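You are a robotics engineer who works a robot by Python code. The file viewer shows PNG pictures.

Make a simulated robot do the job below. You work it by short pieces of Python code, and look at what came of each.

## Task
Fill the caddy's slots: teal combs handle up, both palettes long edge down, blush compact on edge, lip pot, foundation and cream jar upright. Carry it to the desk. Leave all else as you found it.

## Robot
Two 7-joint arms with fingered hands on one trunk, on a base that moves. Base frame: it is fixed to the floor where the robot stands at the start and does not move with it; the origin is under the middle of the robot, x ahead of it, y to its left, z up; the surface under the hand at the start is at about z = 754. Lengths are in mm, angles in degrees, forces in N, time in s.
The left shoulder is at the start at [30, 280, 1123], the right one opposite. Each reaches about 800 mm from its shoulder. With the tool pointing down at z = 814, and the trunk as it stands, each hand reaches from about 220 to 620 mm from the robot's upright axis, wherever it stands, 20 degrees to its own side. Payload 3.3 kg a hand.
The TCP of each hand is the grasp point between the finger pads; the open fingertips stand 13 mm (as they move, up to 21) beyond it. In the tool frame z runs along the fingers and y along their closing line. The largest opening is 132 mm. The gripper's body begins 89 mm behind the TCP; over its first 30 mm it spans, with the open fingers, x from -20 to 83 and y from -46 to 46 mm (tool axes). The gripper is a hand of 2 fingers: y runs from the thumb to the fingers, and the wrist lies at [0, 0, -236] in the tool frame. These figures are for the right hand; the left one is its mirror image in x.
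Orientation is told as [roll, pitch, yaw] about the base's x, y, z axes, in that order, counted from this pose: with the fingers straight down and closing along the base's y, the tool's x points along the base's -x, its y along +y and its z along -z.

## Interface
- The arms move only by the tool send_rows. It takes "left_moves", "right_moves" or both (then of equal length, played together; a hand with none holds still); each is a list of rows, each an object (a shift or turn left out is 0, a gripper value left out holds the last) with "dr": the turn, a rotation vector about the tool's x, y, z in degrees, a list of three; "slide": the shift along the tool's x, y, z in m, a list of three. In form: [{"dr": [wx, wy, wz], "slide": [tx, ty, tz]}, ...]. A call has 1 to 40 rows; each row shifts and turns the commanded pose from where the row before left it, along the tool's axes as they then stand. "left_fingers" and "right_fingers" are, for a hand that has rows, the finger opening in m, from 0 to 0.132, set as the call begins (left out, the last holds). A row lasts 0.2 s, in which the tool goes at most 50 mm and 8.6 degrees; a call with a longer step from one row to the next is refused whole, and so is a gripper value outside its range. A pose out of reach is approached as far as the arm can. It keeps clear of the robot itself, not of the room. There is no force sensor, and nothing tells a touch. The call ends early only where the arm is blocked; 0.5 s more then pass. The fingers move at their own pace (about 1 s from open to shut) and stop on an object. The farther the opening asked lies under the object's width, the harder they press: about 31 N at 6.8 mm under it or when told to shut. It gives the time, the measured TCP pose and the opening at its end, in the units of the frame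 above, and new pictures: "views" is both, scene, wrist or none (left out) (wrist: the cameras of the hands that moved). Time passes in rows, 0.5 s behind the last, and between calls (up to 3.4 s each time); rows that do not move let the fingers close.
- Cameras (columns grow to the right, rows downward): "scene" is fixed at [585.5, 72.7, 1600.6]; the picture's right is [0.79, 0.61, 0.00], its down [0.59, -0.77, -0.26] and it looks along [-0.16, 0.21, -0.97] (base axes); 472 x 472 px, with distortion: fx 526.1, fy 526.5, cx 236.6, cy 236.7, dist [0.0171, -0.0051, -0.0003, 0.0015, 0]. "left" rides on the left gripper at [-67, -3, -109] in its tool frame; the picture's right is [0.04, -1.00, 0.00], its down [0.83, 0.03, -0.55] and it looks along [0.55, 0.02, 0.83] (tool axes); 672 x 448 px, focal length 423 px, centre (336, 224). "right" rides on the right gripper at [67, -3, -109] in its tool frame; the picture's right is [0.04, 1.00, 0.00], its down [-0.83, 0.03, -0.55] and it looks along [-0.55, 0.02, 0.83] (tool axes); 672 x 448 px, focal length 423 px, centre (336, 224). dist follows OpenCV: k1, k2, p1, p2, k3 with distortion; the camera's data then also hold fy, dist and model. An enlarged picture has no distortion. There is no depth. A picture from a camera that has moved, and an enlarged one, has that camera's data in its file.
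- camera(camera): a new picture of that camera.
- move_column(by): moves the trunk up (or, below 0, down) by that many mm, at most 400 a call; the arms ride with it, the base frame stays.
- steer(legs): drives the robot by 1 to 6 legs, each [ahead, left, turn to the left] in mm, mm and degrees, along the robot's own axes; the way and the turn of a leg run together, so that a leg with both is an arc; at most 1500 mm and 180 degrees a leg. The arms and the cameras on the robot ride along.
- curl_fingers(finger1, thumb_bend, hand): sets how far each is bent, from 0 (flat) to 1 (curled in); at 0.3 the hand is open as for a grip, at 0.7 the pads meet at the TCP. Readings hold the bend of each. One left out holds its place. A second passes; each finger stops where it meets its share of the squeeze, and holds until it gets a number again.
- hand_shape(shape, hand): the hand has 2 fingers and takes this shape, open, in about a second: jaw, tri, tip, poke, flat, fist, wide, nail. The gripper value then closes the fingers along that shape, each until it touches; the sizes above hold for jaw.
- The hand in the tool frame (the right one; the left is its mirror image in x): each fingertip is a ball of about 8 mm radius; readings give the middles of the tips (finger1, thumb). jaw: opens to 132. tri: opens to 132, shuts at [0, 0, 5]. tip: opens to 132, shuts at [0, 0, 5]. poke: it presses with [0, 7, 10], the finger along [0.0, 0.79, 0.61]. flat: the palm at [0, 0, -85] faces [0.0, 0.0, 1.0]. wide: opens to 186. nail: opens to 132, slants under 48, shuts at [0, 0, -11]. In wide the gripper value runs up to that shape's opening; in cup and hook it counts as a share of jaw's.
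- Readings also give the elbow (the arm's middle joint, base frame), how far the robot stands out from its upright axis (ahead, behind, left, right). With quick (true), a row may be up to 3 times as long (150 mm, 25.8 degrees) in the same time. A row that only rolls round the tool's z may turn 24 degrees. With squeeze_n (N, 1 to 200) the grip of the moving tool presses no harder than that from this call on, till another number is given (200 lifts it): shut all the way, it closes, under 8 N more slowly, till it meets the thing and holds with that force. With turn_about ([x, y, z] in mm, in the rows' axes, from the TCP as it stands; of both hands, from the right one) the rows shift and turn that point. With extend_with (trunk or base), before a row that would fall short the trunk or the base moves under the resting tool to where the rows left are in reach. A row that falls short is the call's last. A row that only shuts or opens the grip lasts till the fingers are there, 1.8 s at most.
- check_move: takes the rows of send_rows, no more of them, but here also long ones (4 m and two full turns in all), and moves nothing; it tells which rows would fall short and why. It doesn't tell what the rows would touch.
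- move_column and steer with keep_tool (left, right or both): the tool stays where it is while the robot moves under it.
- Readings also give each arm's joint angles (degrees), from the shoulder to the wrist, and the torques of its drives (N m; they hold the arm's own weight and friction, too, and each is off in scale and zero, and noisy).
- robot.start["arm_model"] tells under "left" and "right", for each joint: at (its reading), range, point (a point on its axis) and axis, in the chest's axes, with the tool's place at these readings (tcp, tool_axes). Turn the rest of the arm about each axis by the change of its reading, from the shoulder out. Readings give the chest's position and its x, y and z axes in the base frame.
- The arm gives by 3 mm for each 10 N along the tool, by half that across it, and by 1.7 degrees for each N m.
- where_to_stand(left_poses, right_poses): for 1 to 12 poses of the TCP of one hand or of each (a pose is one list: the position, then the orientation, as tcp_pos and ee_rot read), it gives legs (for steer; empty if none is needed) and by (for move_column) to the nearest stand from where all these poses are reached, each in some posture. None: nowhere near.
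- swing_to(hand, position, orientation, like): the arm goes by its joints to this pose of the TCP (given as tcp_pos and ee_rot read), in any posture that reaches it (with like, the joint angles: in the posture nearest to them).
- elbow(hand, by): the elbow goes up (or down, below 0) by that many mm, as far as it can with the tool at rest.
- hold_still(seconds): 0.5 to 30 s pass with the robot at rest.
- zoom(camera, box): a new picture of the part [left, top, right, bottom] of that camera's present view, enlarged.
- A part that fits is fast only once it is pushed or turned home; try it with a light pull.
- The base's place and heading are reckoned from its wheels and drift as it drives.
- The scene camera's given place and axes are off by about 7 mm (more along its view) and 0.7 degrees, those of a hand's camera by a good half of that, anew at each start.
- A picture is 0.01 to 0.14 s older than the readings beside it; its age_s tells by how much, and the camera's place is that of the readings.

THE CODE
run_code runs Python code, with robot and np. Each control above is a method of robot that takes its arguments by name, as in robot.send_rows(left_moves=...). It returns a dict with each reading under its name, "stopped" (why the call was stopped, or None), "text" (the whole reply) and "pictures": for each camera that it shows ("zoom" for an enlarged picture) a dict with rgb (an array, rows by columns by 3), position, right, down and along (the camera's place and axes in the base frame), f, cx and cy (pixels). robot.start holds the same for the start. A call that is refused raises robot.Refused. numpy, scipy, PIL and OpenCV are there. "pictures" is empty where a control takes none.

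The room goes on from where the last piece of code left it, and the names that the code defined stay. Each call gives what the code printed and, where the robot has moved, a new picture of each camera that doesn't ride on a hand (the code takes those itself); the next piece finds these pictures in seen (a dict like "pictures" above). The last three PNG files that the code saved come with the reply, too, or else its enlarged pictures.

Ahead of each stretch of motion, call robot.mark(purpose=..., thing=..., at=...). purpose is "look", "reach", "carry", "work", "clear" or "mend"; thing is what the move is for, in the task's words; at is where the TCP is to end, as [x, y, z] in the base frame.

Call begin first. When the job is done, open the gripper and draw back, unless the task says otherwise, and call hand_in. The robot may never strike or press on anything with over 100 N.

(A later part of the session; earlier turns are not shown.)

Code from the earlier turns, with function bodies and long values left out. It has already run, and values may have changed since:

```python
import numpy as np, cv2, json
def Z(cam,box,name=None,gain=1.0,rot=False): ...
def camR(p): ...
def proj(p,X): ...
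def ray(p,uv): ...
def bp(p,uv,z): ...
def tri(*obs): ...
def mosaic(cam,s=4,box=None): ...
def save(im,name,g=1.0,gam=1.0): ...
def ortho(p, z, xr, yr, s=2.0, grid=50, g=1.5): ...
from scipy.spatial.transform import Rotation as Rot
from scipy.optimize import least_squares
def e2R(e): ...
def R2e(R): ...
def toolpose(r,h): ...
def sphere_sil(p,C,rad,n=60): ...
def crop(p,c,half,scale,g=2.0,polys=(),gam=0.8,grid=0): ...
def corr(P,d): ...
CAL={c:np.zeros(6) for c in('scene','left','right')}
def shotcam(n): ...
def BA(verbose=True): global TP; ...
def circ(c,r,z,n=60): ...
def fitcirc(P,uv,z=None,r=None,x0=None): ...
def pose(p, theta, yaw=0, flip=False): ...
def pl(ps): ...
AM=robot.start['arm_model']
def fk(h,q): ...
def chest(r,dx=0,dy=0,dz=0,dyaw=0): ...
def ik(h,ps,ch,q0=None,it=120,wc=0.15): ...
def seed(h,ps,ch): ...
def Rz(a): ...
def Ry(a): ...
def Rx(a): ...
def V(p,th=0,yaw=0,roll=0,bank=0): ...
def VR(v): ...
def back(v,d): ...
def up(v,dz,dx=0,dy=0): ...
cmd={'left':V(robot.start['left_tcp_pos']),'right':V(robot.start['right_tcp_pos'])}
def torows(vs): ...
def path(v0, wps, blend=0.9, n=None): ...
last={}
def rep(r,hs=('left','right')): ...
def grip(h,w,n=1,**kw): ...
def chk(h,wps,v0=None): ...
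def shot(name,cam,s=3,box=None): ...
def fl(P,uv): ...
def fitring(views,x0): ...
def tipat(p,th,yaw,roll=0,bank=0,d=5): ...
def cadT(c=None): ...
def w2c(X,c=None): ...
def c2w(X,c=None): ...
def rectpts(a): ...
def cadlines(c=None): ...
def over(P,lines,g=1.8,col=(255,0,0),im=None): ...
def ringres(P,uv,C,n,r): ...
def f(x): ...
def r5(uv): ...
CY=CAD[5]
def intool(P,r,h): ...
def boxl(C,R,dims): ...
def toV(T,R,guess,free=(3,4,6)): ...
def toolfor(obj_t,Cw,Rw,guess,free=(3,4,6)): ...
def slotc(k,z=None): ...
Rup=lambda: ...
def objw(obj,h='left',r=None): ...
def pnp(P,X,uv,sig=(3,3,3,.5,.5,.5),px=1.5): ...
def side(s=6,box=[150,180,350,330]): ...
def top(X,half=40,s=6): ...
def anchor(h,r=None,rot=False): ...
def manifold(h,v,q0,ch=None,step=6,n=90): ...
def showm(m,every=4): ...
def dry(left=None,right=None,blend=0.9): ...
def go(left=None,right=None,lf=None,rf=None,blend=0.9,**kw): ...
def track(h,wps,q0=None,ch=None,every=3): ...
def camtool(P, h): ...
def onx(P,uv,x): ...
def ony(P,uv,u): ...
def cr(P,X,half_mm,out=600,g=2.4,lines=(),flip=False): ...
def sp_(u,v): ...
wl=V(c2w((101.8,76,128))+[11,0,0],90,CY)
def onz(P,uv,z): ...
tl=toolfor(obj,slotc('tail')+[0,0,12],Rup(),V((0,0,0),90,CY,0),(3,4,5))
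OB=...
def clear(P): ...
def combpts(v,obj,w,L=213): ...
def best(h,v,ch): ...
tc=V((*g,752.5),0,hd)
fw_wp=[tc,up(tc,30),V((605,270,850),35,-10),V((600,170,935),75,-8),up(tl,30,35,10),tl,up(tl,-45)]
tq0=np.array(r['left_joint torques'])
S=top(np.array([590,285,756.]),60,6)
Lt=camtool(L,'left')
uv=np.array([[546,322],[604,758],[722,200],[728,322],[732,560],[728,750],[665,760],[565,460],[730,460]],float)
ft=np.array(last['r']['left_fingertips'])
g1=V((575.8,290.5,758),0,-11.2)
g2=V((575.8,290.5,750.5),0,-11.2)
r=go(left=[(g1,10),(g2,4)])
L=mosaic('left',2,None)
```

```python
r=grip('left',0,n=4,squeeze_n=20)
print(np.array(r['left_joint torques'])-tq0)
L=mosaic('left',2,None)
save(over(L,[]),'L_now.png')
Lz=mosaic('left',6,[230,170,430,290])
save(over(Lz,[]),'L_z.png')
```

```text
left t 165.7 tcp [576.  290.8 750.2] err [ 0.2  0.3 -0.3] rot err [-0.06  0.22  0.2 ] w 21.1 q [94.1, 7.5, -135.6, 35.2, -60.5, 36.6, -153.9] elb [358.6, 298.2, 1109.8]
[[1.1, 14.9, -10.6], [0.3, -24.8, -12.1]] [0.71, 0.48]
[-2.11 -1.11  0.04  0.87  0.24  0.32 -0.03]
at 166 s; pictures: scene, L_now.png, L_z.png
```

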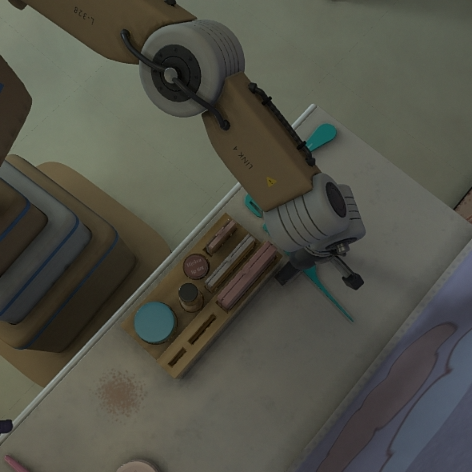

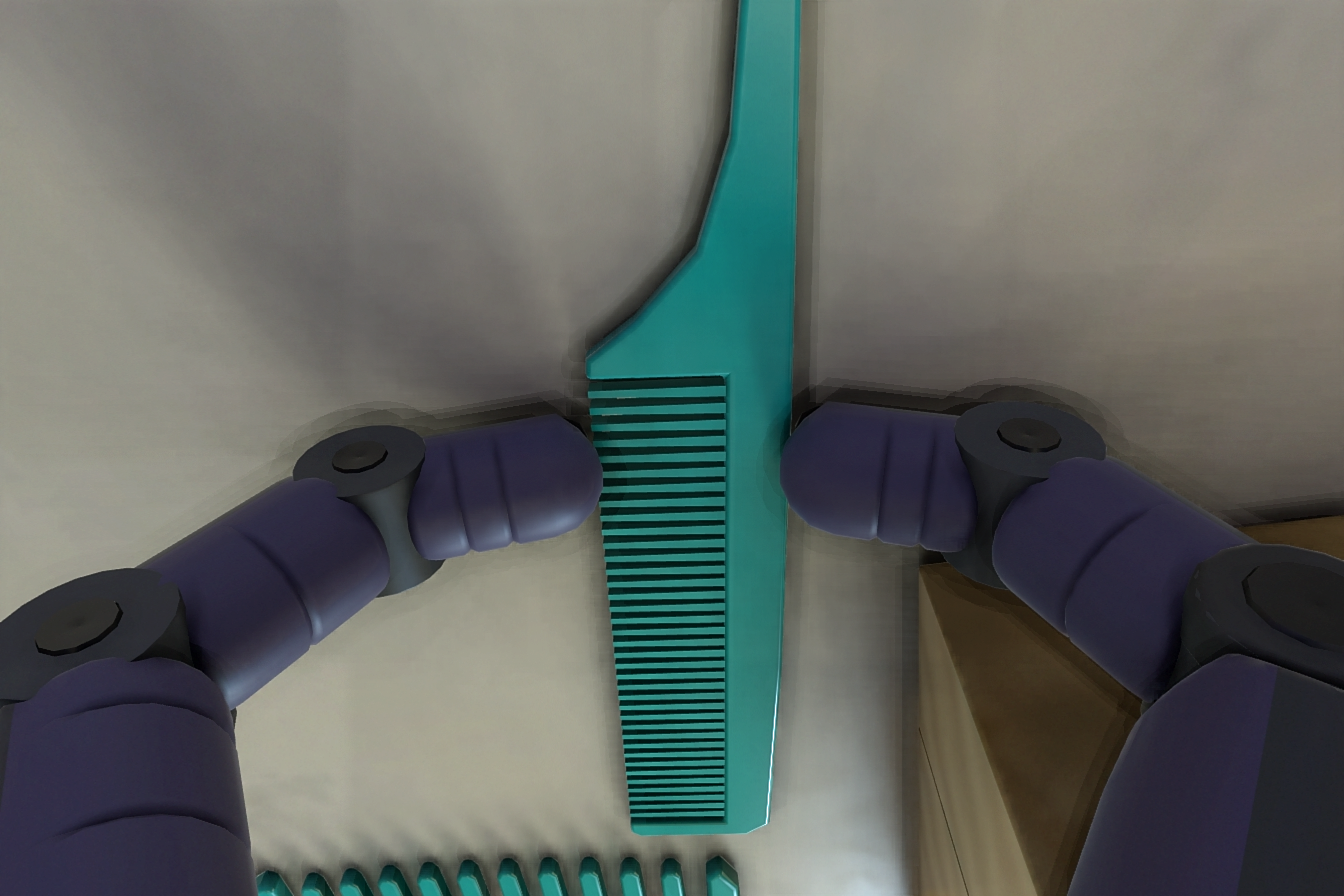

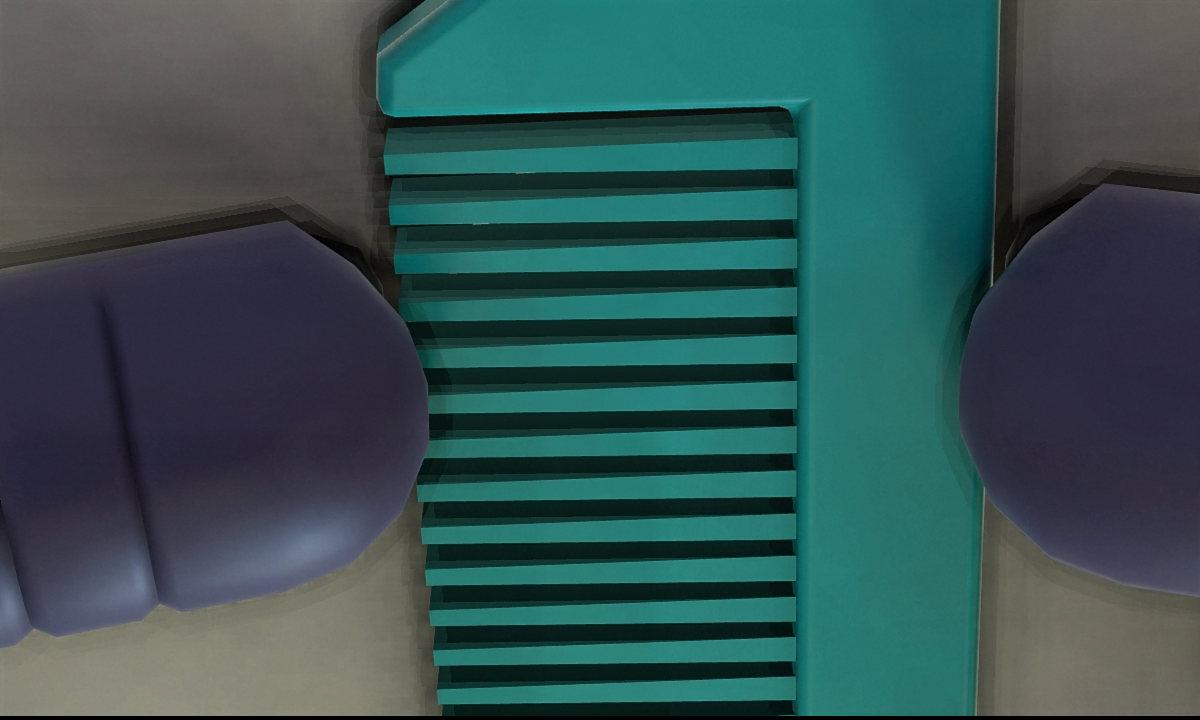

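```python
robot.mark(purpose='carry',thing='tail comb',at=[575.8,290.5,775])
r=go(left=[(up(g2,24),8)])
print(r['left_fingertips'],r['left_bend'])
L=mosaic('left',2,None)
save(over(L,[]),'L_now.png')
Lz=mosaic('left',6,[230,170,430,290])
save(over(Lz,[]),'L_z.png')
```

```text
rows 5
left t 167.2 tcp [574.9 290.  772.7] err [-0.9 -0.5 -1.8] rot err [-0.16  0.23  0.1 ] w 17.7 q [97.5, 8.6, -134.5, 38.4, -62.8, 36.4, -154.1] elb [360.2, 302.9, 1126.7]
[[-0.5, 16.2, -10.2], [-0.1, -22.4, -10.3]] [0.71, 0.51]
at 167 s; pictures: scene, L_now.png, L_z.png
```

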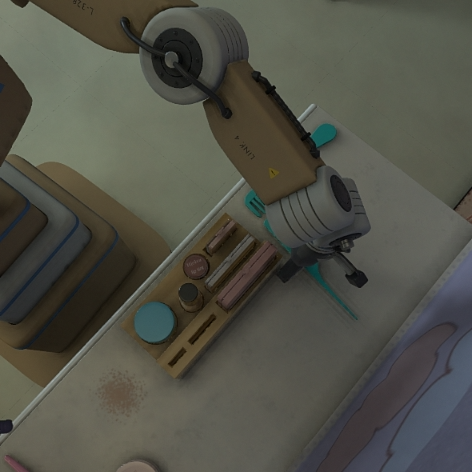

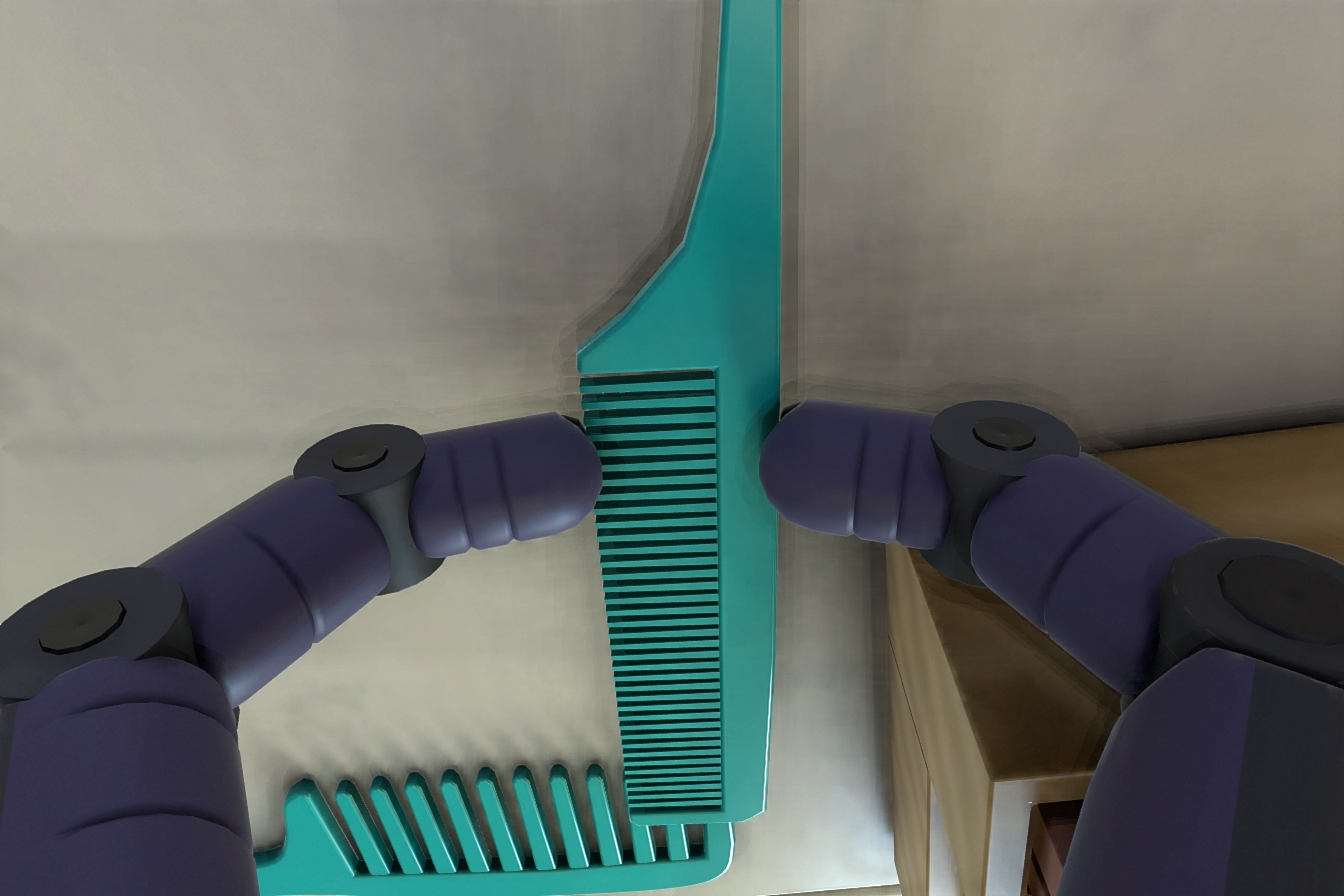

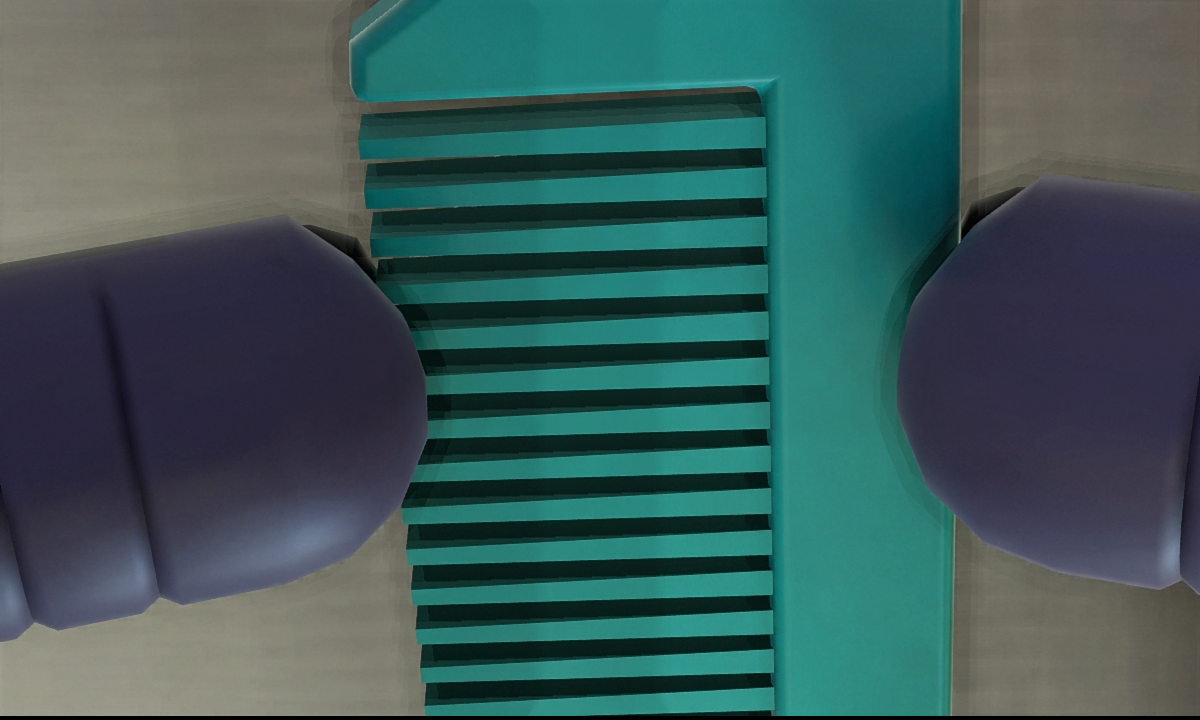

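```python
Lz0=Lz
r=robot.hold_still(seconds=2);last['r']=r
print(r['left_fingertips'],r['left_bend'],r['left_gripper_width'],r['time_s'])
L=mosaic('left',2,None)
Lz=mosaic('left',6,[230,170,430,290])
save(over(Lz,[]),'L_z.png')
Le=mosaic('left',6,[290,350,400,430]);save(over(Le,[]),'L_e.png')
a=cv2.cvtColor(Lz0['rgb'],cv2.COLOR_RGB2GRAY).astype(np.float32);b=cv2.cvtColor(Lz['rgb'],cv2.COLOR_RGB2GRAY).astype(np.float32)
for nm,sl in dict(comb=np.s_[0:250,340:900],fin=np.s_[200:640,0:330],thumb=np.s_[150:620,980:1200]).items():
    print(nm,cv2.phaseCorrelate(a[sl],b[sl]))
```

```text
[[0.5, 14.9, -9.3], [-0.1, -22.4, -10.3]] [0.71, 0.51] 17.1 169.2
comb ((0.4532467099766677, -4.667098070242815), 0.6102068237728543)
fin ((-0.2591409273933323, -0.17802733359047807), 0.4106191379876784)
thumb ((0.13938655527087462, -0.49093029192636095), 0.5695013282210739)
at 169 s; pictures: scene, L_z.png, L_e.png
```

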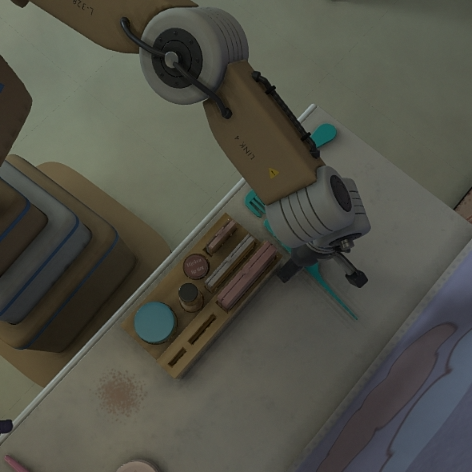

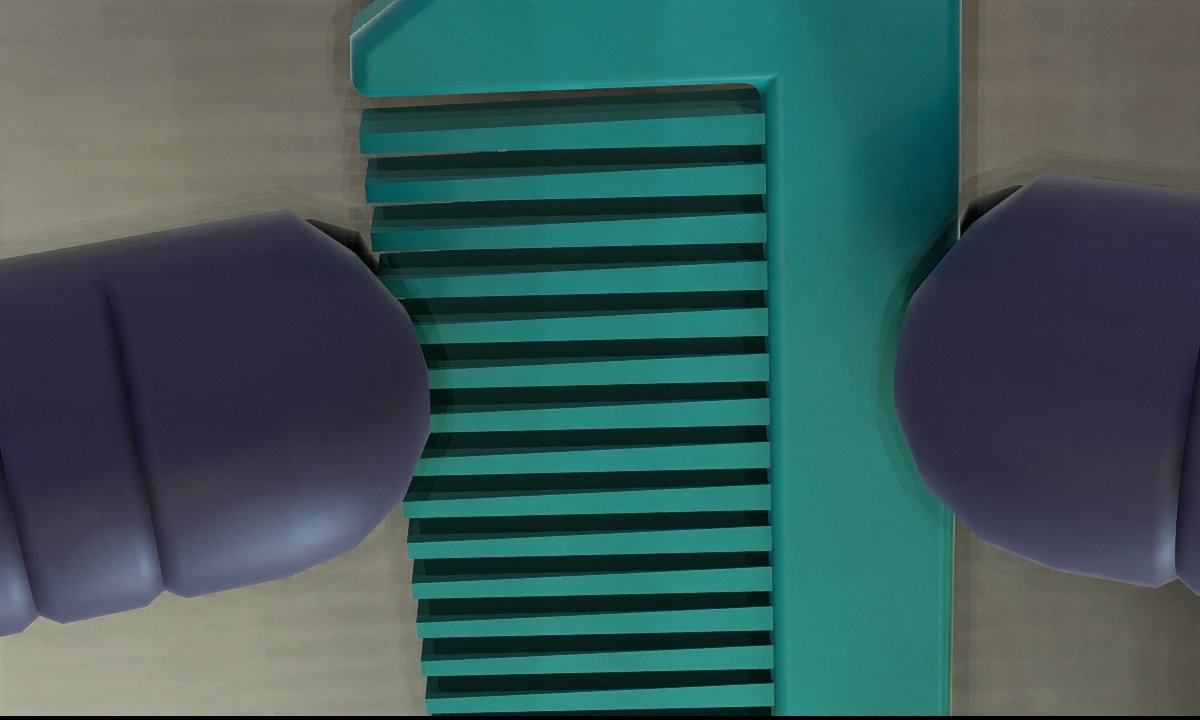

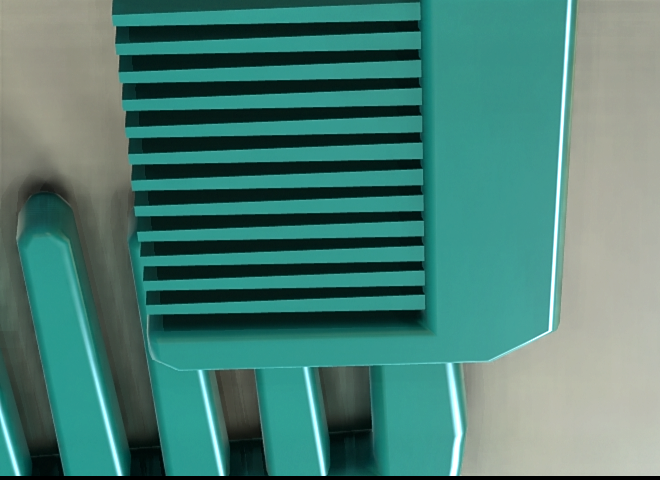

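```python
Lt=camtool(L,'left')
# features on the table (picture with nails standing on the top, comb top at tool z=-7)
uv0=np.array([[699,372],[709,817],[563,374],[733,828],[752,820],[665,243],[697,130]],float)
M=onz(Lt,uv0,-7.0);print(M.round(1))
im=over(L,[])
save(im,'L_now.png')
# present features (from the enlarged pictures)
def z2L(p,box): return (np.array(p,float)/6+box[:2])*2
b1=np.array([230,170,430,290]);b2=np.array([290,350,400,430])
uv1=np.array([z2L((765,85),b1),z2L((425,324),b2),z2L((357,95),b1),z2L((490,359),b2),z2L((553,331),b2),[683,243],[715,130]])
print(uv1.round(1))
for z in(-5,-6):print(onz(Lt,uv1,z).round(1))
def f(x):
    return (proj(Lt,(M-[0,0,-7])@Rot.from_rotvec(x[3:]).as_matrix().T+x[:3])-uv1).ravel()
s=least_squares(f,[0,0,-6,0,0,0.]);print(s.x[:3].round(1),np.degrees(s.x[3:]).round(1),np.abs(s.fun).max())
```

```text
[[-13.4  -5.3  -7. ]
 [ 82.7  -4.8  -7. ]
 [-13.9  12.2  -7. ]
 [ 86.4  -9.4  -7. ]
 [ 84.  -13.   -7. ]
 [-30.7  -1.7  -7. ]
 [-43.3  -5.8  -7. ]]
[[715.  368.3]
 [721.7 808. ]
 [579.  371.7]
 [743.3 819.7]
 [764.3 810.3]
 [683.  243. ]
 [715.  130. ]]
[[-12.8  -7.4  -5. ]
 [ 82.9  -7.3  -5. ]
 [-13.1  10.4  -5. ]
 [ 86.9 -11.5  -5. ]
 [ 84.  -15.6  -5. ]
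 [-29.9  -3.9  -5. ]
 [-42.7  -7.9  -5. ]]
[[-13.3  -7.4  -6. ]
 [ 81.4  -7.3  -6. ]
 [-13.6  10.2  -6. ]
 [ 85.4 -11.4  -6. ]
 [ 82.5 -15.4  -6. ]
 [-30.3  -3.9  -6. ]
 [-42.9  -7.8  -6. ]]
[ 0.3 -2.1 -5.8] [-0.4 -0.5 -0.2] 1.2815849505878987
at 169 s; pictures: L_now.png
```

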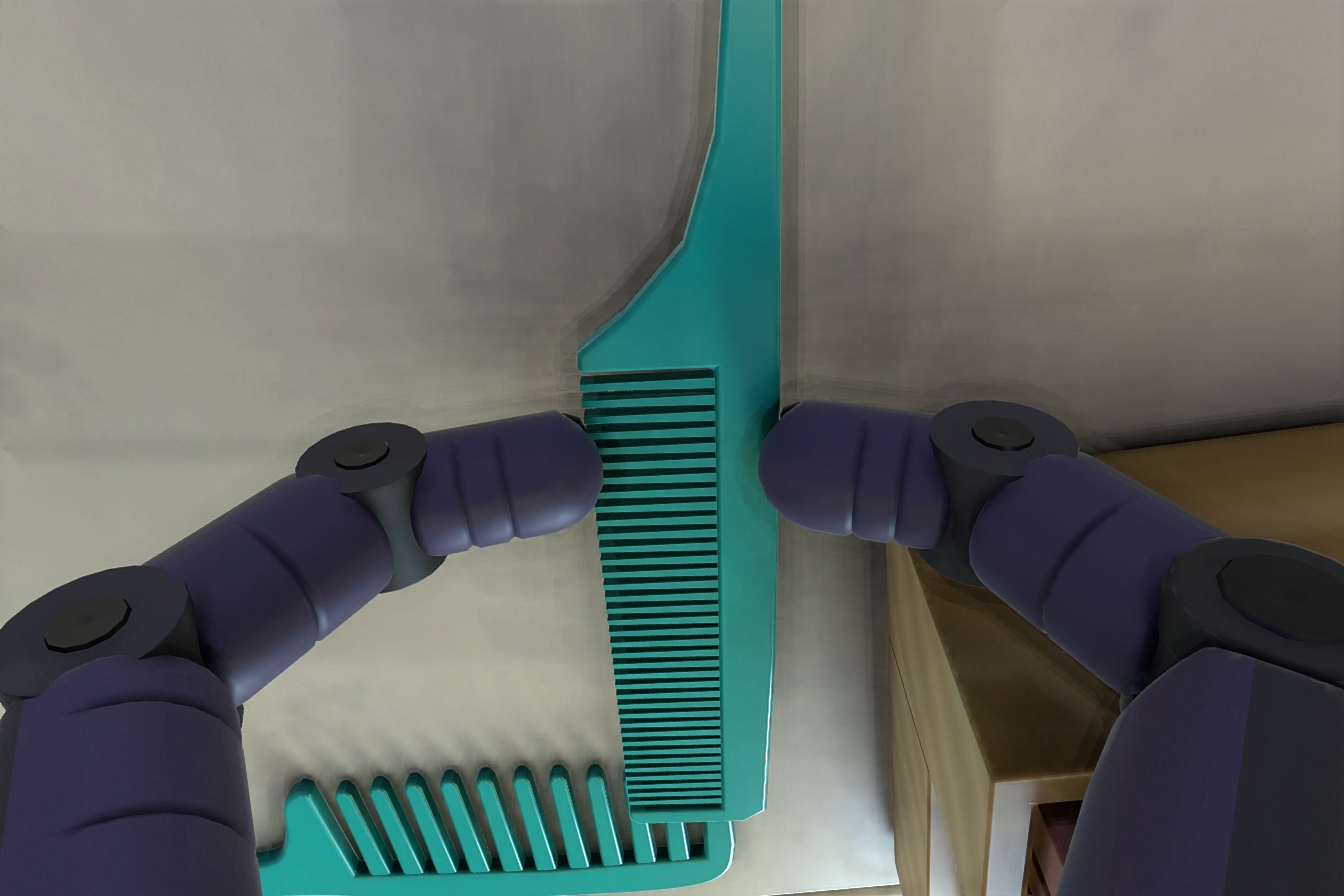

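```python
Rc=Rot.from_rotvec(s.x[3:]).as_matrix()
endc=Rc@np.array([86.8,-0.4,1.6])+s.x[:3];print(endc)
obj=(endc,Rc@np.diag([1,-1,-1.]))
tl=toolfor(obj,slotc('tail')+[0,1.5,12],Rup(),V((0,0,0),90,CY,0),(3,4,5));print(tl)
wp=[V((605,270,850),35,-10),V((600,170,935),75,-8),up(tl,30,35,10),tl]
PP=path(cmd['left'],wp,0.9);print(len(PP),[clear(combpts(v,obj,27)) for v in PP])
print(dry(left=wp))
```

```text
[87.07452855 -2.77907594 -3.4352072 ]
[ 5.14016432e+02  4.46645952e+01  9.14036782e+02  8.94918365e+01
 -4.91336386e+00  1.75875399e-01  0.00000000e+00]
17 [('high', 22), ('high', 21), ('high', 19), ('high', 15), ('high', 12), ('high', 8), ('high', 0), ('high', 0), ('high', 8), ('high', 22), ('big', 34), ('big', 39), ('big', 36), ('high', 45), ('high', 35), ('high', 19), ('high', 12)]
True
at 169 s; pictures: scene
```

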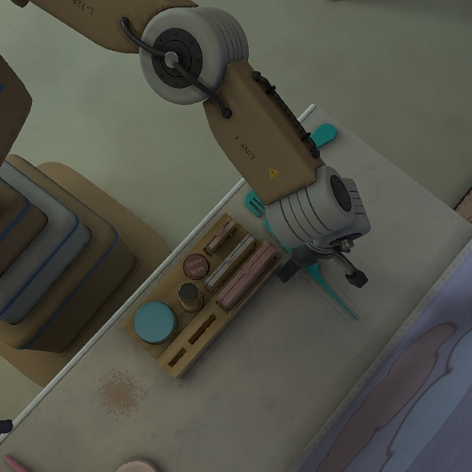

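```python
print(OB)
for v in PP:
    e=w2c(combpts(v,obj,27));print(v.round(0),e[0].round(0),e[1].round(0),e[-1].round(0))
```

```text
{'big': (91, 112, 124, 236, 108.5), 'found': (41, 75, 85, 118, 111), 'small': (58, 72, 133, 235, 68), 'high': (82, 119.5, 0, 244, 60.3), 'cream': (10, 70, 10, 70, 63)}
[576. 290. 774.   0. -11.   0.   0.] [ 63. 300.  23.] [ 60. 273.  23.] [273. 262.  25.]
[578. 289. 779.   2. -11.   0.   0.] [ 65. 299.  25.] [ 62. 272.  25.] [275. 261.  34.]
[583. 286. 792.   8. -11.   0.   0.] [ 70. 295.  29.] [ 67. 268.  28.] [278. 259.  60.]
[589. 281. 808.  16. -11.   0.   0.] [ 79. 291.  34.] [ 76. 264.  33.] [281. 256.  93.]
[595. 277. 825.  23. -10.   0.   0.] [ 89. 286.  39.] [ 86. 259.  39.] [281. 253. 125.]
[601. 272. 841.  31. -10.   0.   0.] [100. 280.  45.] [ 97. 254.  45.] [280. 250. 156.]
[604. 260. 857.  38. -10.   0.   0.] [110. 268.  51.] [107. 241.  51.] [273. 240. 185.]
[604. 242. 873.  46.  -9.   0.   0.] [118. 249.  59.] [116. 222.  58.] [263. 224. 213.]
[603. 223. 890.  54.  -9.   0.   0.] [127. 229.  67.] [125. 202.  67.] [250. 207. 239.]
[602. 205. 906.  61.  -9.   0.   0.] [137. 209.  76.] [135. 182.  76.] [236. 189. 264.]
[601. 186. 922.  69.  -8.   0.   0.] [147. 189.  87.] [146. 162.  87.] [222. 171. 286.]
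[595. 160. 933.  75.  -8.   0.   0.] [152. 163.  95.] [151. 136.  95.] [204. 147. 302.]
[581. 126. 938.  81.  -7.   0.   0.] [148. 127.  98.] [148. 100.  98.] [181. 113. 309.]
[564.  89. 941.  85.  -6.   0.   0.] [142.  88. 100.] [141.  61. 100.] [158.  75. 313.]
[544.  60. 936.  89.  -5.   0.   0.] [129.  58.  94.] [129.  31.  94.] [132.  44. 307.]
[523.  47. 921.  89.  -5.   0.   0.] [110.  43.  80.] [110.  16.  80.] [110.  30. 293.]
[514.  45. 914.  89.  -5.   0.   0.] [102.  40.  72.] [102.  13.  72.] [102.  27. 285.]
at 169 s; pictures: none, as the robot has not moved
```

```python
for wp in ([V((598,292,830),18,-10),V((622,250,905),50,-9),V((605,150,950),78,-7),up(tl,30,30,10),tl],
           [V((595,295,835),18,-10),V((615,255,915),50,-9),V((600,150,955),78,-7),up(tl,30,30,10),tl]):
    PP=path(cmd['left'],wp,0.9);print(len(PP),[clear(combpts(v,obj,27)) for v in PP])
    print('wall',min((736+0.08*p[1]-p[0]) for v in PP for p in combpts(v,obj,27)))
    print(dry(left=wp))
```

```text
17 [('high', 22), ('high', 23), ('high', 24), ('high', 25), ('high', 22), ('high', 13), ('big', 11), ('big', 18), ('big', 28), ('big', 36), ('big', 44), ('big', 49), ('big', 45), ('big', 48), ('high', 37), ('high', 20), ('high', 12)]
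wall 43.65342254920665
True
17 [('high', 22), ('high', 23), ('high', 26), ('high', 28), ('high', 26), ('high', 19), ('big', 14), ('big', 11), ('big', 21), ('big', 29), ('big', 38), ('big', 44), ('big', 41), ('big', 46), ('high', 37), ('high', 20), ('high', 12)]
wall 47.55261326619541
True
at 169 s; pictures: scene
```

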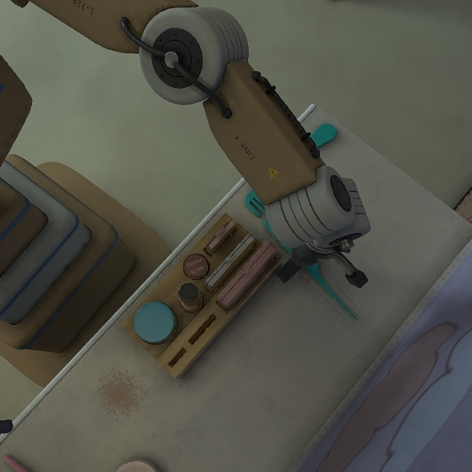

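```python
wp=[V((602,298,835),18,-10),V((630,272,915),50,-9),V((605,155,955),78,-7),up(tl,30,30,10),tl]
PP=path(cmd['left'],wp,0.9);cl=[clear(combpts(v,obj,27)) for v in PP];print(len(PP),cl)
print('wall',min((736+0.08*p[1]-p[0]) for v in PP for p in combpts(v,obj,27)))
if min(c[1] for c in cl[:-2])>=20 and dry(left=wp):
    robot.mark(purpose='carry',thing='tail comb',at=list(tl[:3]))
    r=go(left=wp)
    print(r['left_fingertips'],r['left_bend'])
    L=mosaic('left',2,None);save(over(L,[]),'L_now.png')
    Sd=side(6,[220,100,420,400]);save(over(Sd,[])[::-1,::-1],'side.png')
```

```text
17 [('high', 22), ('high', 23), ('high', 27), ('high', 31), ('high', 31), ('high', 28), ('high', 28), ('big', 30), ('big', 34), ('big', 40), ('big', 46), ('big', 50), ('big', 44), ('big', 46), ('high', 37), ('high', 20), ('high', 12)]
wall 39.68952943133354
rows 16
left t 173.6 tcp [513.5  46.3 913. ] err [-0.5  1.6 -1. ] rot err [-0.04  0.08  0.01] w 0.1 q [94.0, -2.4, -133.9, 113.2, -2.3, -110.5, -134.0] elb [358.3, 246.2, 1098.2]
[[-0.5, 2.6, -12.2], [0.0, -6.6, -11.9]] [0.77, 0.87]
at 174 s; pictures: scene, L_now.png, side.png
```

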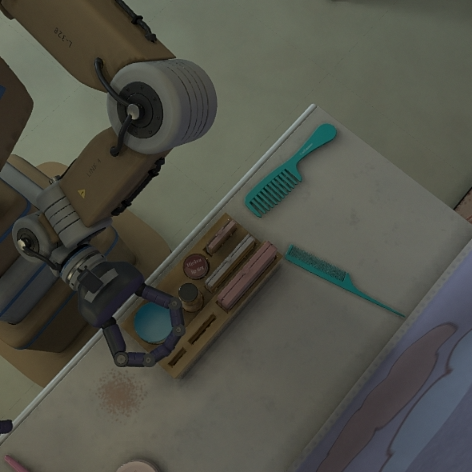

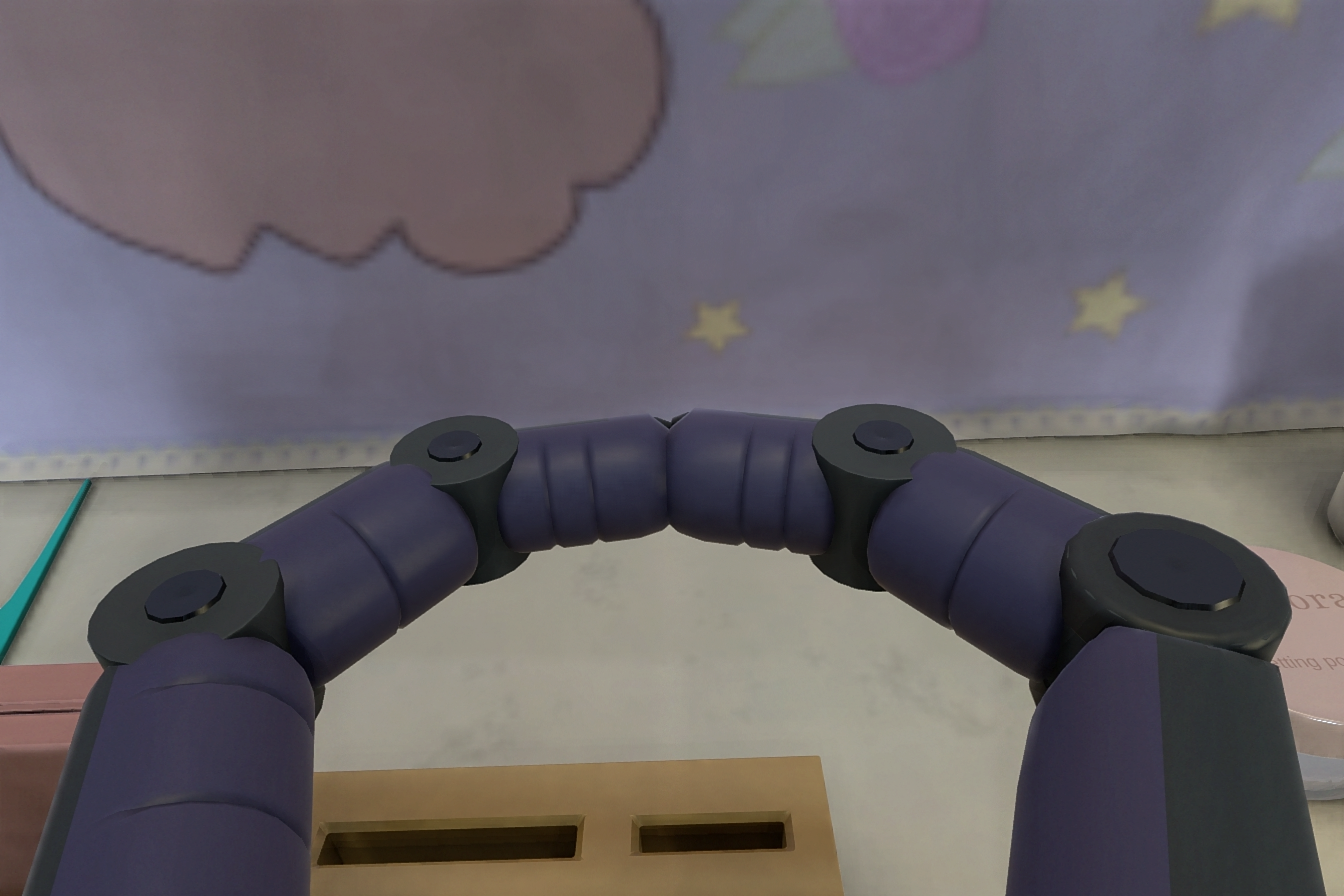

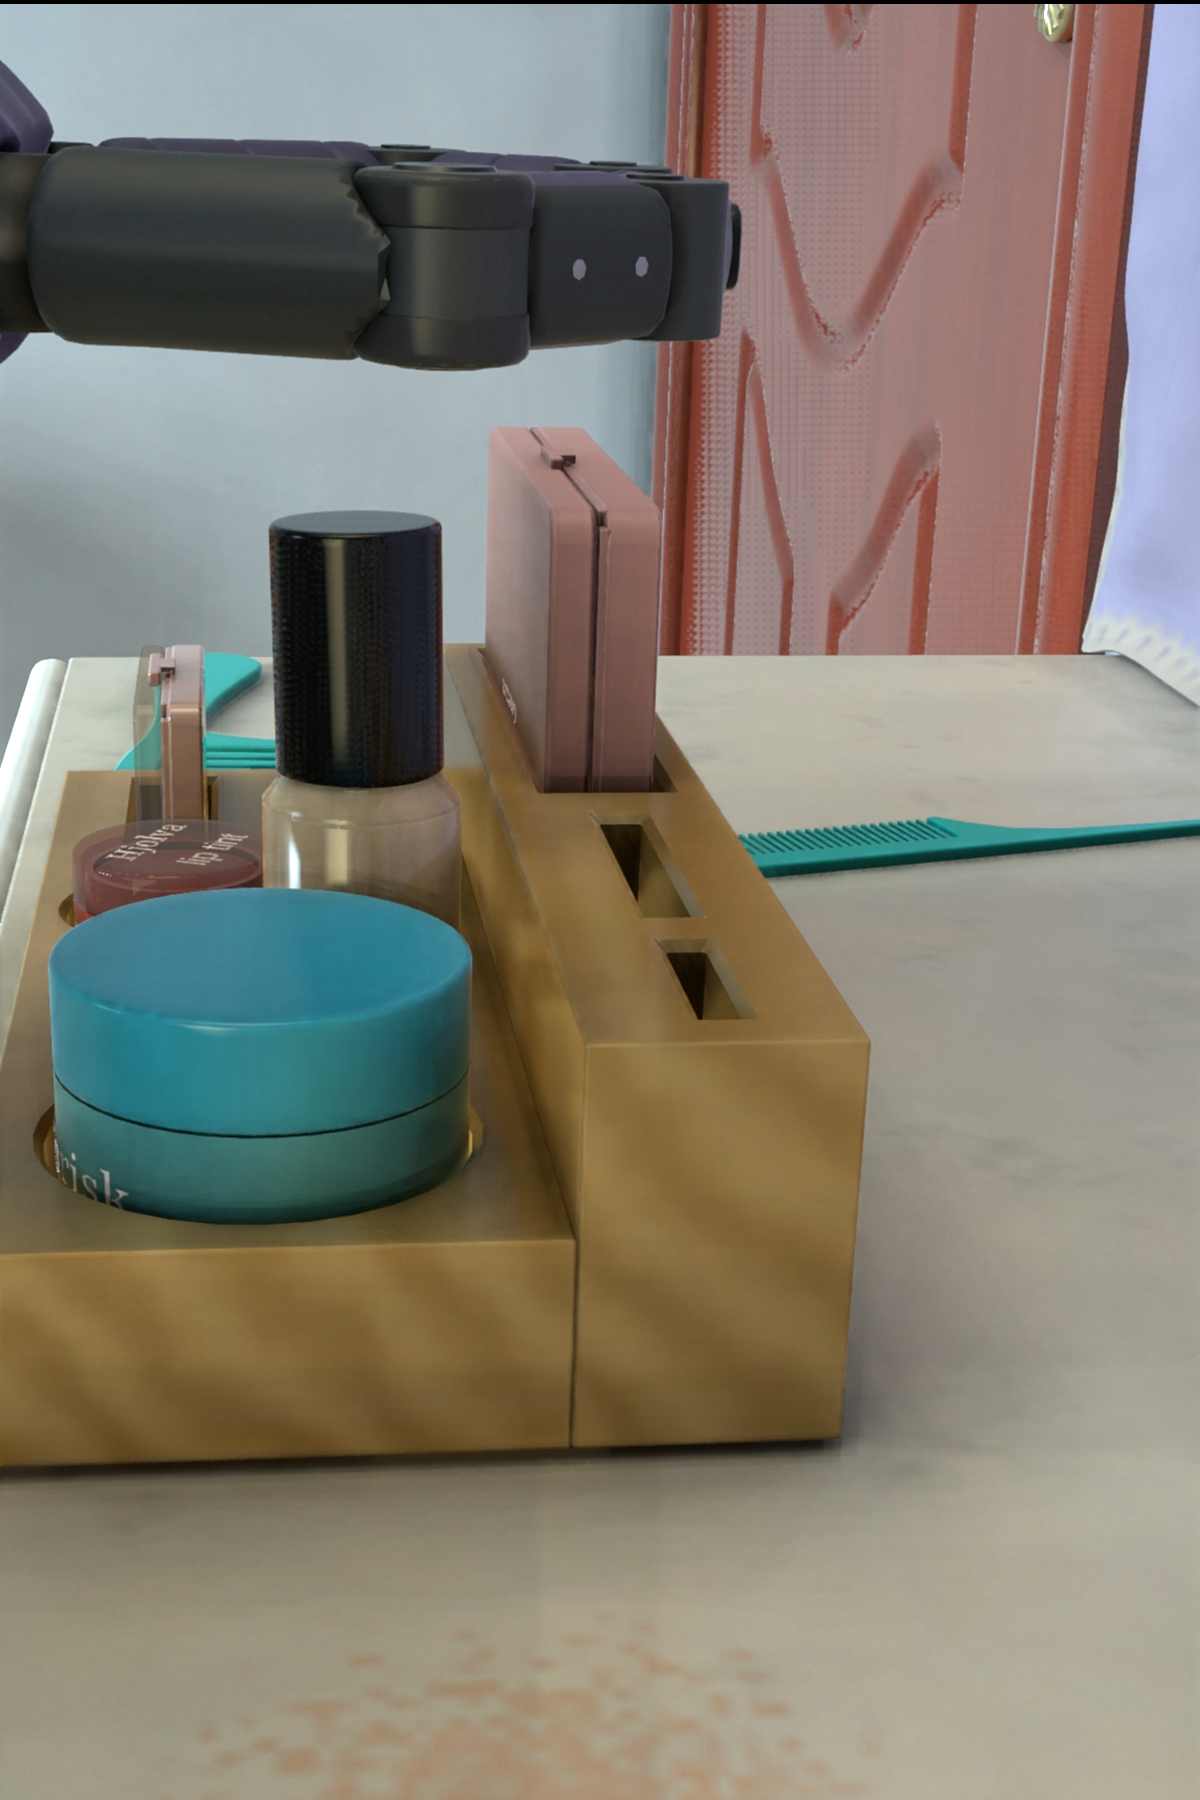

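```python
S=corr(mosaic('scene',4,[200,80,472,350]),CAL['scene'])
im=ortho(S,757.5,(390,790),(230,580),s=3,grid=50,g=1.6);save(im,'ortho.png')
```

```text
at 174 s; pictures: ortho.png
```

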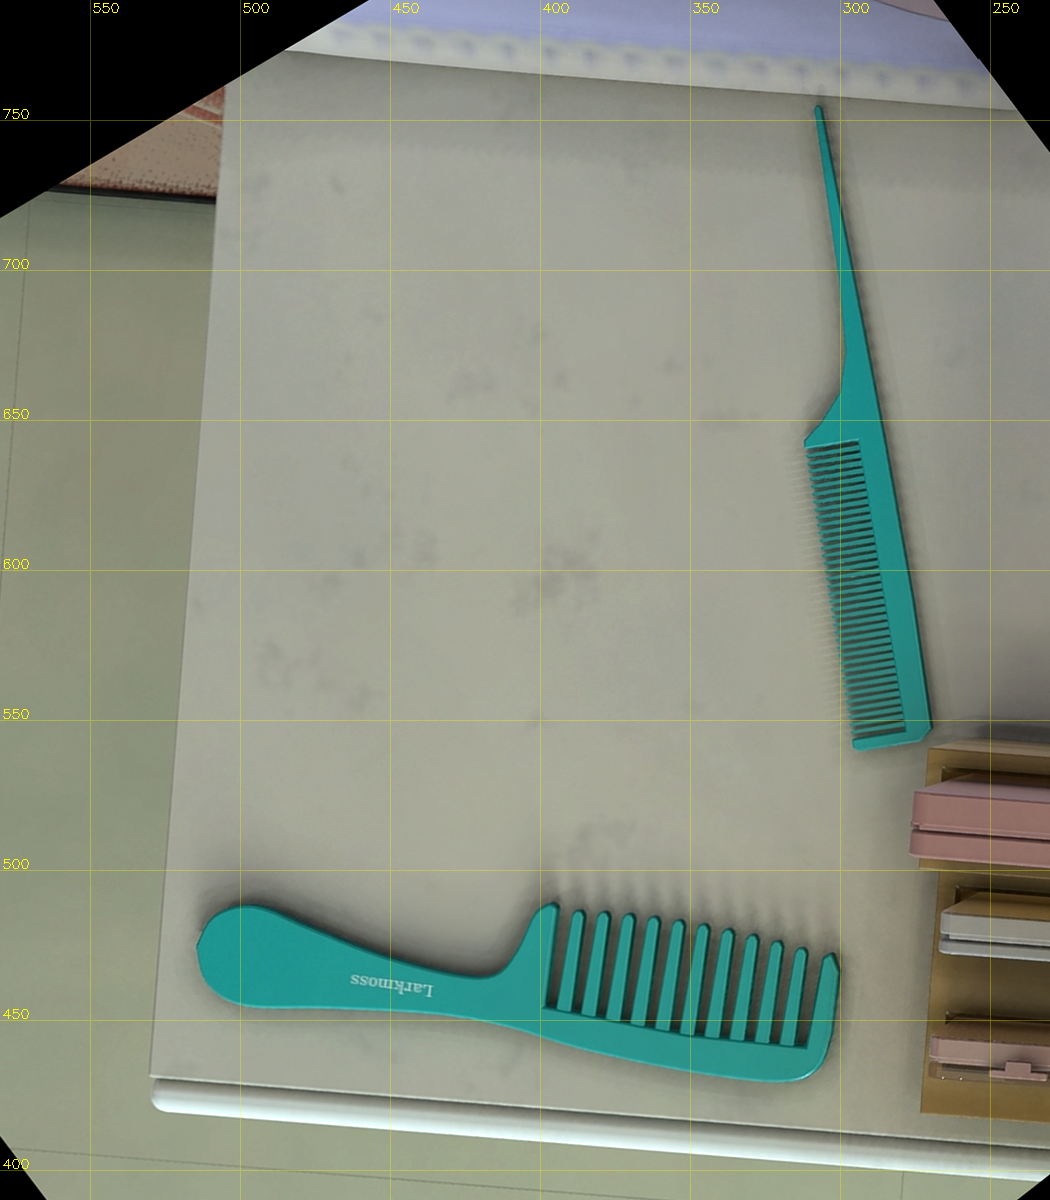

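```python
ch=chest(last['r']);print(ch)
print(np.array(AM['left']['range']))
T,Rt,P,A=fk('left',np.array(last['r']['left_joint angles']));Pw=(ch[1]@P.T).T+ch[0];print(Pw.round(0))
print(np.linalg.norm(Pw[3]-Pw[1]),np.linalg.norm(Pw[5]-Pw[3]))
q=track('left',[V((540,150,935),60,-5),V((600,285,830),15,5),V((616,295.5,770),0,9.3),V((616,295.5,751),0,9.3)],every=3)
print(q)
```

```text
(array([  53.2,   -1.8, 1114.2]), array([[ 9.98357145e-01, -1.26741678e-05,  5.72975570e-02],
       [ 8.72414604e-05,  9.99999153e-01, -1.29890317e-03],
       [-5.72974920e-02,  1.30176798e-03,  9.98356301e-01]]))
[[ -66.  170.]
 [ -23.  147.]
 [-147.  147.]
 [   2.  144.]
 [ -84.   84.]
 [-115.  115.]
 [-172.  172.]]
[[  69.  211. 1115.]
 [  69.  277. 1115.]
 [ 156.  273. 1116.]
 [ 359.  244. 1100.]
 [ 304.  108.  965.]
 [ 275.   64.  917.]
 [ 330.   60.  917.]]
292.6460571491504 270.1449853847009
0 [514.  45. 914.  89.  -5.   0.   0.] [  94.   -2. -134.  113.   -3. -110. -133.] 0.0 [ 360.  246. 1100.]
3 [528. 103. 926.  73.  -5.   0.   0.] [  89.   24. -114.  126.    4.  -94. -163.] 0.0 [ 343.  374. 1084.]
5 [543. 156. 927.  58.  -4.   0.   0.] [  33.    4.  -15.  123.  -84.  -91. -172.] 24.9 [239. 292. 877.]
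6 [553. 180. 912.  50.  -3.   0.   0.] [  34.    6.  -13.  118.  -84.  -88. -172.] 43.0 [244. 304. 882.]
7 [563. 202. 894.  43.  -1.   0.   0.] [  37.    8.  -11.  110.  -84.  -85. -172.] 58.2 [252. 315. 889.]
8 [573. 225. 877.  35.   1.   0.   0.] [  40.   11.  -10.  101.  -84.  -81. -172.] 71.5 [265. 327. 904.]
9 [583. 248. 859.  27.   2.   0.   0.] [  49.   15.  -14.   84.  -84.  -74. -172.] 79.9 [292. 345. 939.]
12 [611. 292. 789.   5.   8.   0.   0.] [  95.    2. -143.   23.  -60.   46. -137.] 0.0 [ 361.  271. 1104.]
13 [615. 295. 762.   1.   9.   0.   0.] [  97.    6. -147.   35.  -46.   47. -122.] 34.0 [ 361.  291. 1111.]
14 [616. 296. 751.   0.   9.   0.   0.] [  96.    6. -147.   35.  -45.   46. -121.] 40.0 [ 361.  292. 1106.]
[  95.93326378    6.03822524 -147.           34.83792268  -44.52489666
   46.35252561 -120.97194146]
at 174 s; pictures: none, as the robot has not moved
```

```python
ch2=(ch[0]+[0,130,0],ch[1])
rng=np.random.default_rng(0)
lo,hi=np.array(AM['left']['range']).T
def sols(h,v,ch,n=25):
    lo,hi=np.array(AM[h]['range']).T;out=[]
    for i in range(n):
        q,e,P=ik(h,(v[:3],VR(v)),ch,lo+(hi-lo)*rng.uniform(.1,.9,7),60,0.1)
        if e<1 and not any(np.abs(q-o[0]).max()<25 for o in out): out.append((q,P[3]))
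    for q,e in out: print('  ',q.round(0),e.round(0),'margin',np.minimum(q-lo,hi-q).min().round(0))
    return out
print('nail start');a=sols('left',V((596,292,751),0,9.3),ch)
print('nail end');a=sols('left',V((545,477,751),0,90),ch)
print('pinch');a=sols('left',V((555,545,756.3),90,-32,-90),ch2)
print('final hover');a=sols('left',V((510,45,952),58,-94.5,0),ch2)
print('final seated');a=sols('left',V((510,45,885),58,-94.5,0),ch2)
```

```text
nail start
   [ 63.  -1.  -4.  35.  31. -96.  72.] [334. 269. 992.] margin 19.0
   [ 63.   4.   6.  35. -31. -96. 124.] [334. 300. 992.] margin 19.0
   [ 59.   1.  -0.  42.   5. -98.  93.] [327. 282. 976.] margin 17.0
nail end
   [ 93.  21. 147.  27.  55.  48.  25.] [ 334.  397. 1090.] margin 0.0
   [  92.   24. -146.   25.  -56.   49.  -72.] [ 342.  379. 1086.] margin 1.0
   [ 60.  16.   4.  37.  45. -98. 119.] [319. 360. 988.] margin 17.0
   [  53.   18.   14.   50.    2. -102.  156.] [298. 372. 959.] margin 13.0
pinch
   [  17.   43.  -20.   50.  -20.   51. -149.] [147. 600. 910.] margin 23.0
   [ 30.  41. -74.  28.  57.  49. -84.] [185. 577. 907.] margin 26.0
   [  57.   13.  117.   46.   33. -105.   20.] [286. 499. 941.] margin 10.0
   [ 41.  20. 130.  15. -62. -85. 102.] [216. 529. 893.] margin 13.0
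   [ 33.  38. -11.  20. -61.  53. 172.] [209. 584. 929.] margin 0.0
   [  58.   11.  130.   51.  -11. -106.   55.] [290. 483. 939.] margin 9.0
   [  24.   47.  -56.   47.   31.   51. -109.] [159. 605. 919.] margin 45.0
   [ 54.  26. 124.  21.  61. -91.  -8.] [253. 557. 945.] margin 19.0
final hover
   [ 88.  10. -76.  63. -54.  27. 147.] [ 360.  429. 1098.] margin 25.0
   [ 111.    7. -133.   72.   15.   37. -166.] [ 353.  420. 1184.] margin 6.0
final seated
   [ 102.    4. -137.   67.   18.   34. -170.] [ 360.  410. 1141.] margin 2.0
   [ 82.   9. -80.  60. -48.  27. 142.] [ 356.  424. 1063.] margin 30.0
   [ 73.   1. -48.  46. -74.   7. 118.] [ 349.  390. 1031.] margin 10.0
   [  99.  -23.  143.   37.   83.  -12. -112.] [ 345.  309. 1118.] margin 0.0
at 174 s; pictures: none, as the robot has not moved
```

```python
def bestm(h,v,q0,ch):
    q,e,P=ik(h,(v[:3],VR(v)),ch,q0,60,0.05)
    m=manifold(h,v,q,ch,6,50);m=[x for x in m if x[3]<0.01]
    if not m: return None
    b=max(m,key=lambda x:x[2].min());return b[0].round(0),b[1].round(0),round(b[2].min())
for dy in(80,130,180):
    c=(ch[0]+[0,dy,0],ch[1])
    for al in(45,58,75,88):
        print(dy,al,bestm('left',V((510,45,885),al,-94.5,0),[102,4,-137,67,18,34,-170],c),bestm('left',V((510,45,952),al,-94.5,0),[102,4,-137,67,18,34,-170],c))
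```

```text
80 45 (array([ 113.,    4., -144.,   74.,   13.,   36., -168.]), array([ 351.,  361., 1194.]), 3) (array([ 120.,    7., -138.,   76.,    7.,   41., -166.]), array([ 337.,  373., 1230.]), 6)
80 58 (array([ 105.,   10., -144.,   72.,   25.,   35., -169.]), array([ 357.,  390., 1154.]), 3) (array([ 114.,   12., -140.,   77.,   22.,   38., -166.]), array([ 346.,  402., 1197.]), 6)
80 75 (array([  91.,   13., -140.,   61.,   44.,   39., -167.]), array([ 356.,  405., 1080.]), 5) (array([ 101.,   16., -140.,   71.,   41.,   37., -164.]), array([ 354.,  418., 1134.]), 7)
80 88 (array([  73.,    9., -130.,   39.,   61.,   48., -157.]), array([336., 382., 999.]), 15) (array([  88.,   16., -134.,   61.,   54.,   40., -161.]), array([ 352.,  416., 1070.]), 11)
130 45 (array([ 111.,   -3., -141.,   67.,   11.,   36., -164.]), array([ 352.,  374., 1182.]), 6) (array([ 118.,   -0., -136.,   69.,    6.,   41., -162.]), array([ 342.,  385., 1219.]), 10)
130 58 (array([ 103.,    3., -141.,   66.,   23.,   34., -166.]), array([ 360.,  404., 1144.]), 6) (array([ 112.,    5., -137.,   71.,   20.,   36., -162.]), array([ 352.,  414., 1189.]), 10)
130 75 (array([  89.,    5., -141.,   55.,   44.,   35., -163.]), array([ 358.,  415., 1073.]), 6) (array([ 100.,    9., -138.,   66.,   39.,   34., -162.]), array([ 360.,  432., 1128.]), 9)
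130 88 (array([  68.,   -2., -129.,   21.,   64.,   50., -148.]), array([324., 373., 975.]), 18) (array([  87.,    8., -132.,   56.,   52.,   37., -160.]), array([ 356.,  429., 1064.]), 12)
180 45 (array([ 107.,  -10., -136.,   57.,    5.,   39., -164.]), array([ 349.,  387., 1161.]), 8) (array([ 115.,   -8., -133.,   59.,    4.,   43., -159.]), array([ 341.,  393., 1202.]), 13)
180 58 (array([ 100.,   -5., -138.,   58.,   21.,   34., -163.]), array([ 358.,  415., 1130.]), 9) (array([ 109.,   -2., -135.,   63.,   18.,   36., -159.]), array([ 353.,  424., 1175.]), 12)
180 75 (array([  86.,   -2., -138.,   47.,   41.,   35., -161.]), array([ 354.,  425., 1059.]), 9) (array([  97.,    1., -136.,   59.,   37.,   32., -159.]), array([ 361.,  442., 1117.]), 11)
180 88 (array([  66.,  -10., -119.,   15.,   51.,   56., -158.]), array([313., 381., 972.]), 13) (array([  84.,   -1., -133.,   46.,   52.,   35., -155.]), array([ 354.,  433., 1052.]), 14)
at 174 s; pictures: none, as the robot has not moved
```

```python
n0=V((595.5,294.3,752.3),0,10);n1=V((545,480,752.3),0,90)
ap=[V((575,165,935),72,-6),V((602,270,860),35,0),V((596,294,800),5,9),up(n0,14)]
print(dry(left=ap+[n0,n1]))
if dry(left=ap+[n0,n1]):
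    robot.mark(purpose='mend',thing='tail comb',at=list(n0[:3]))
    r=go(left=ap,lf=38)
    L=mosaic('left',2,None);save(over(L,[]),'L_now.png')
```

```text
26 left hand would fall short: row 15 (row 15: joint 3 at its end (1 is at the shoulder); short by 12.0 mm and 2.0 degrees; another posture of the arm reaches the last pose; with extend_with the robot looks for a place from which the rows are in reach)
left fingertips at the last pose, as now bent (base frame): [[541.0, 480.0, 763.0], [551.0, 480.0, 763.0]]
False
26 left hand would fall short: row 15 (row 15: joint 3 at its end (1 is at the shoulder); short by 12.0 mm and 2.0 degrees; another posture of the arm reaches the last pose; with extend_with the robot looks for a place from which the rows are in reach)
left fingertips at the last pose, as now bent (base frame): [[541.0, 480.0, 763.0], [551.0, 480.0, 763.0]]
at 174 s; pictures: scene
```

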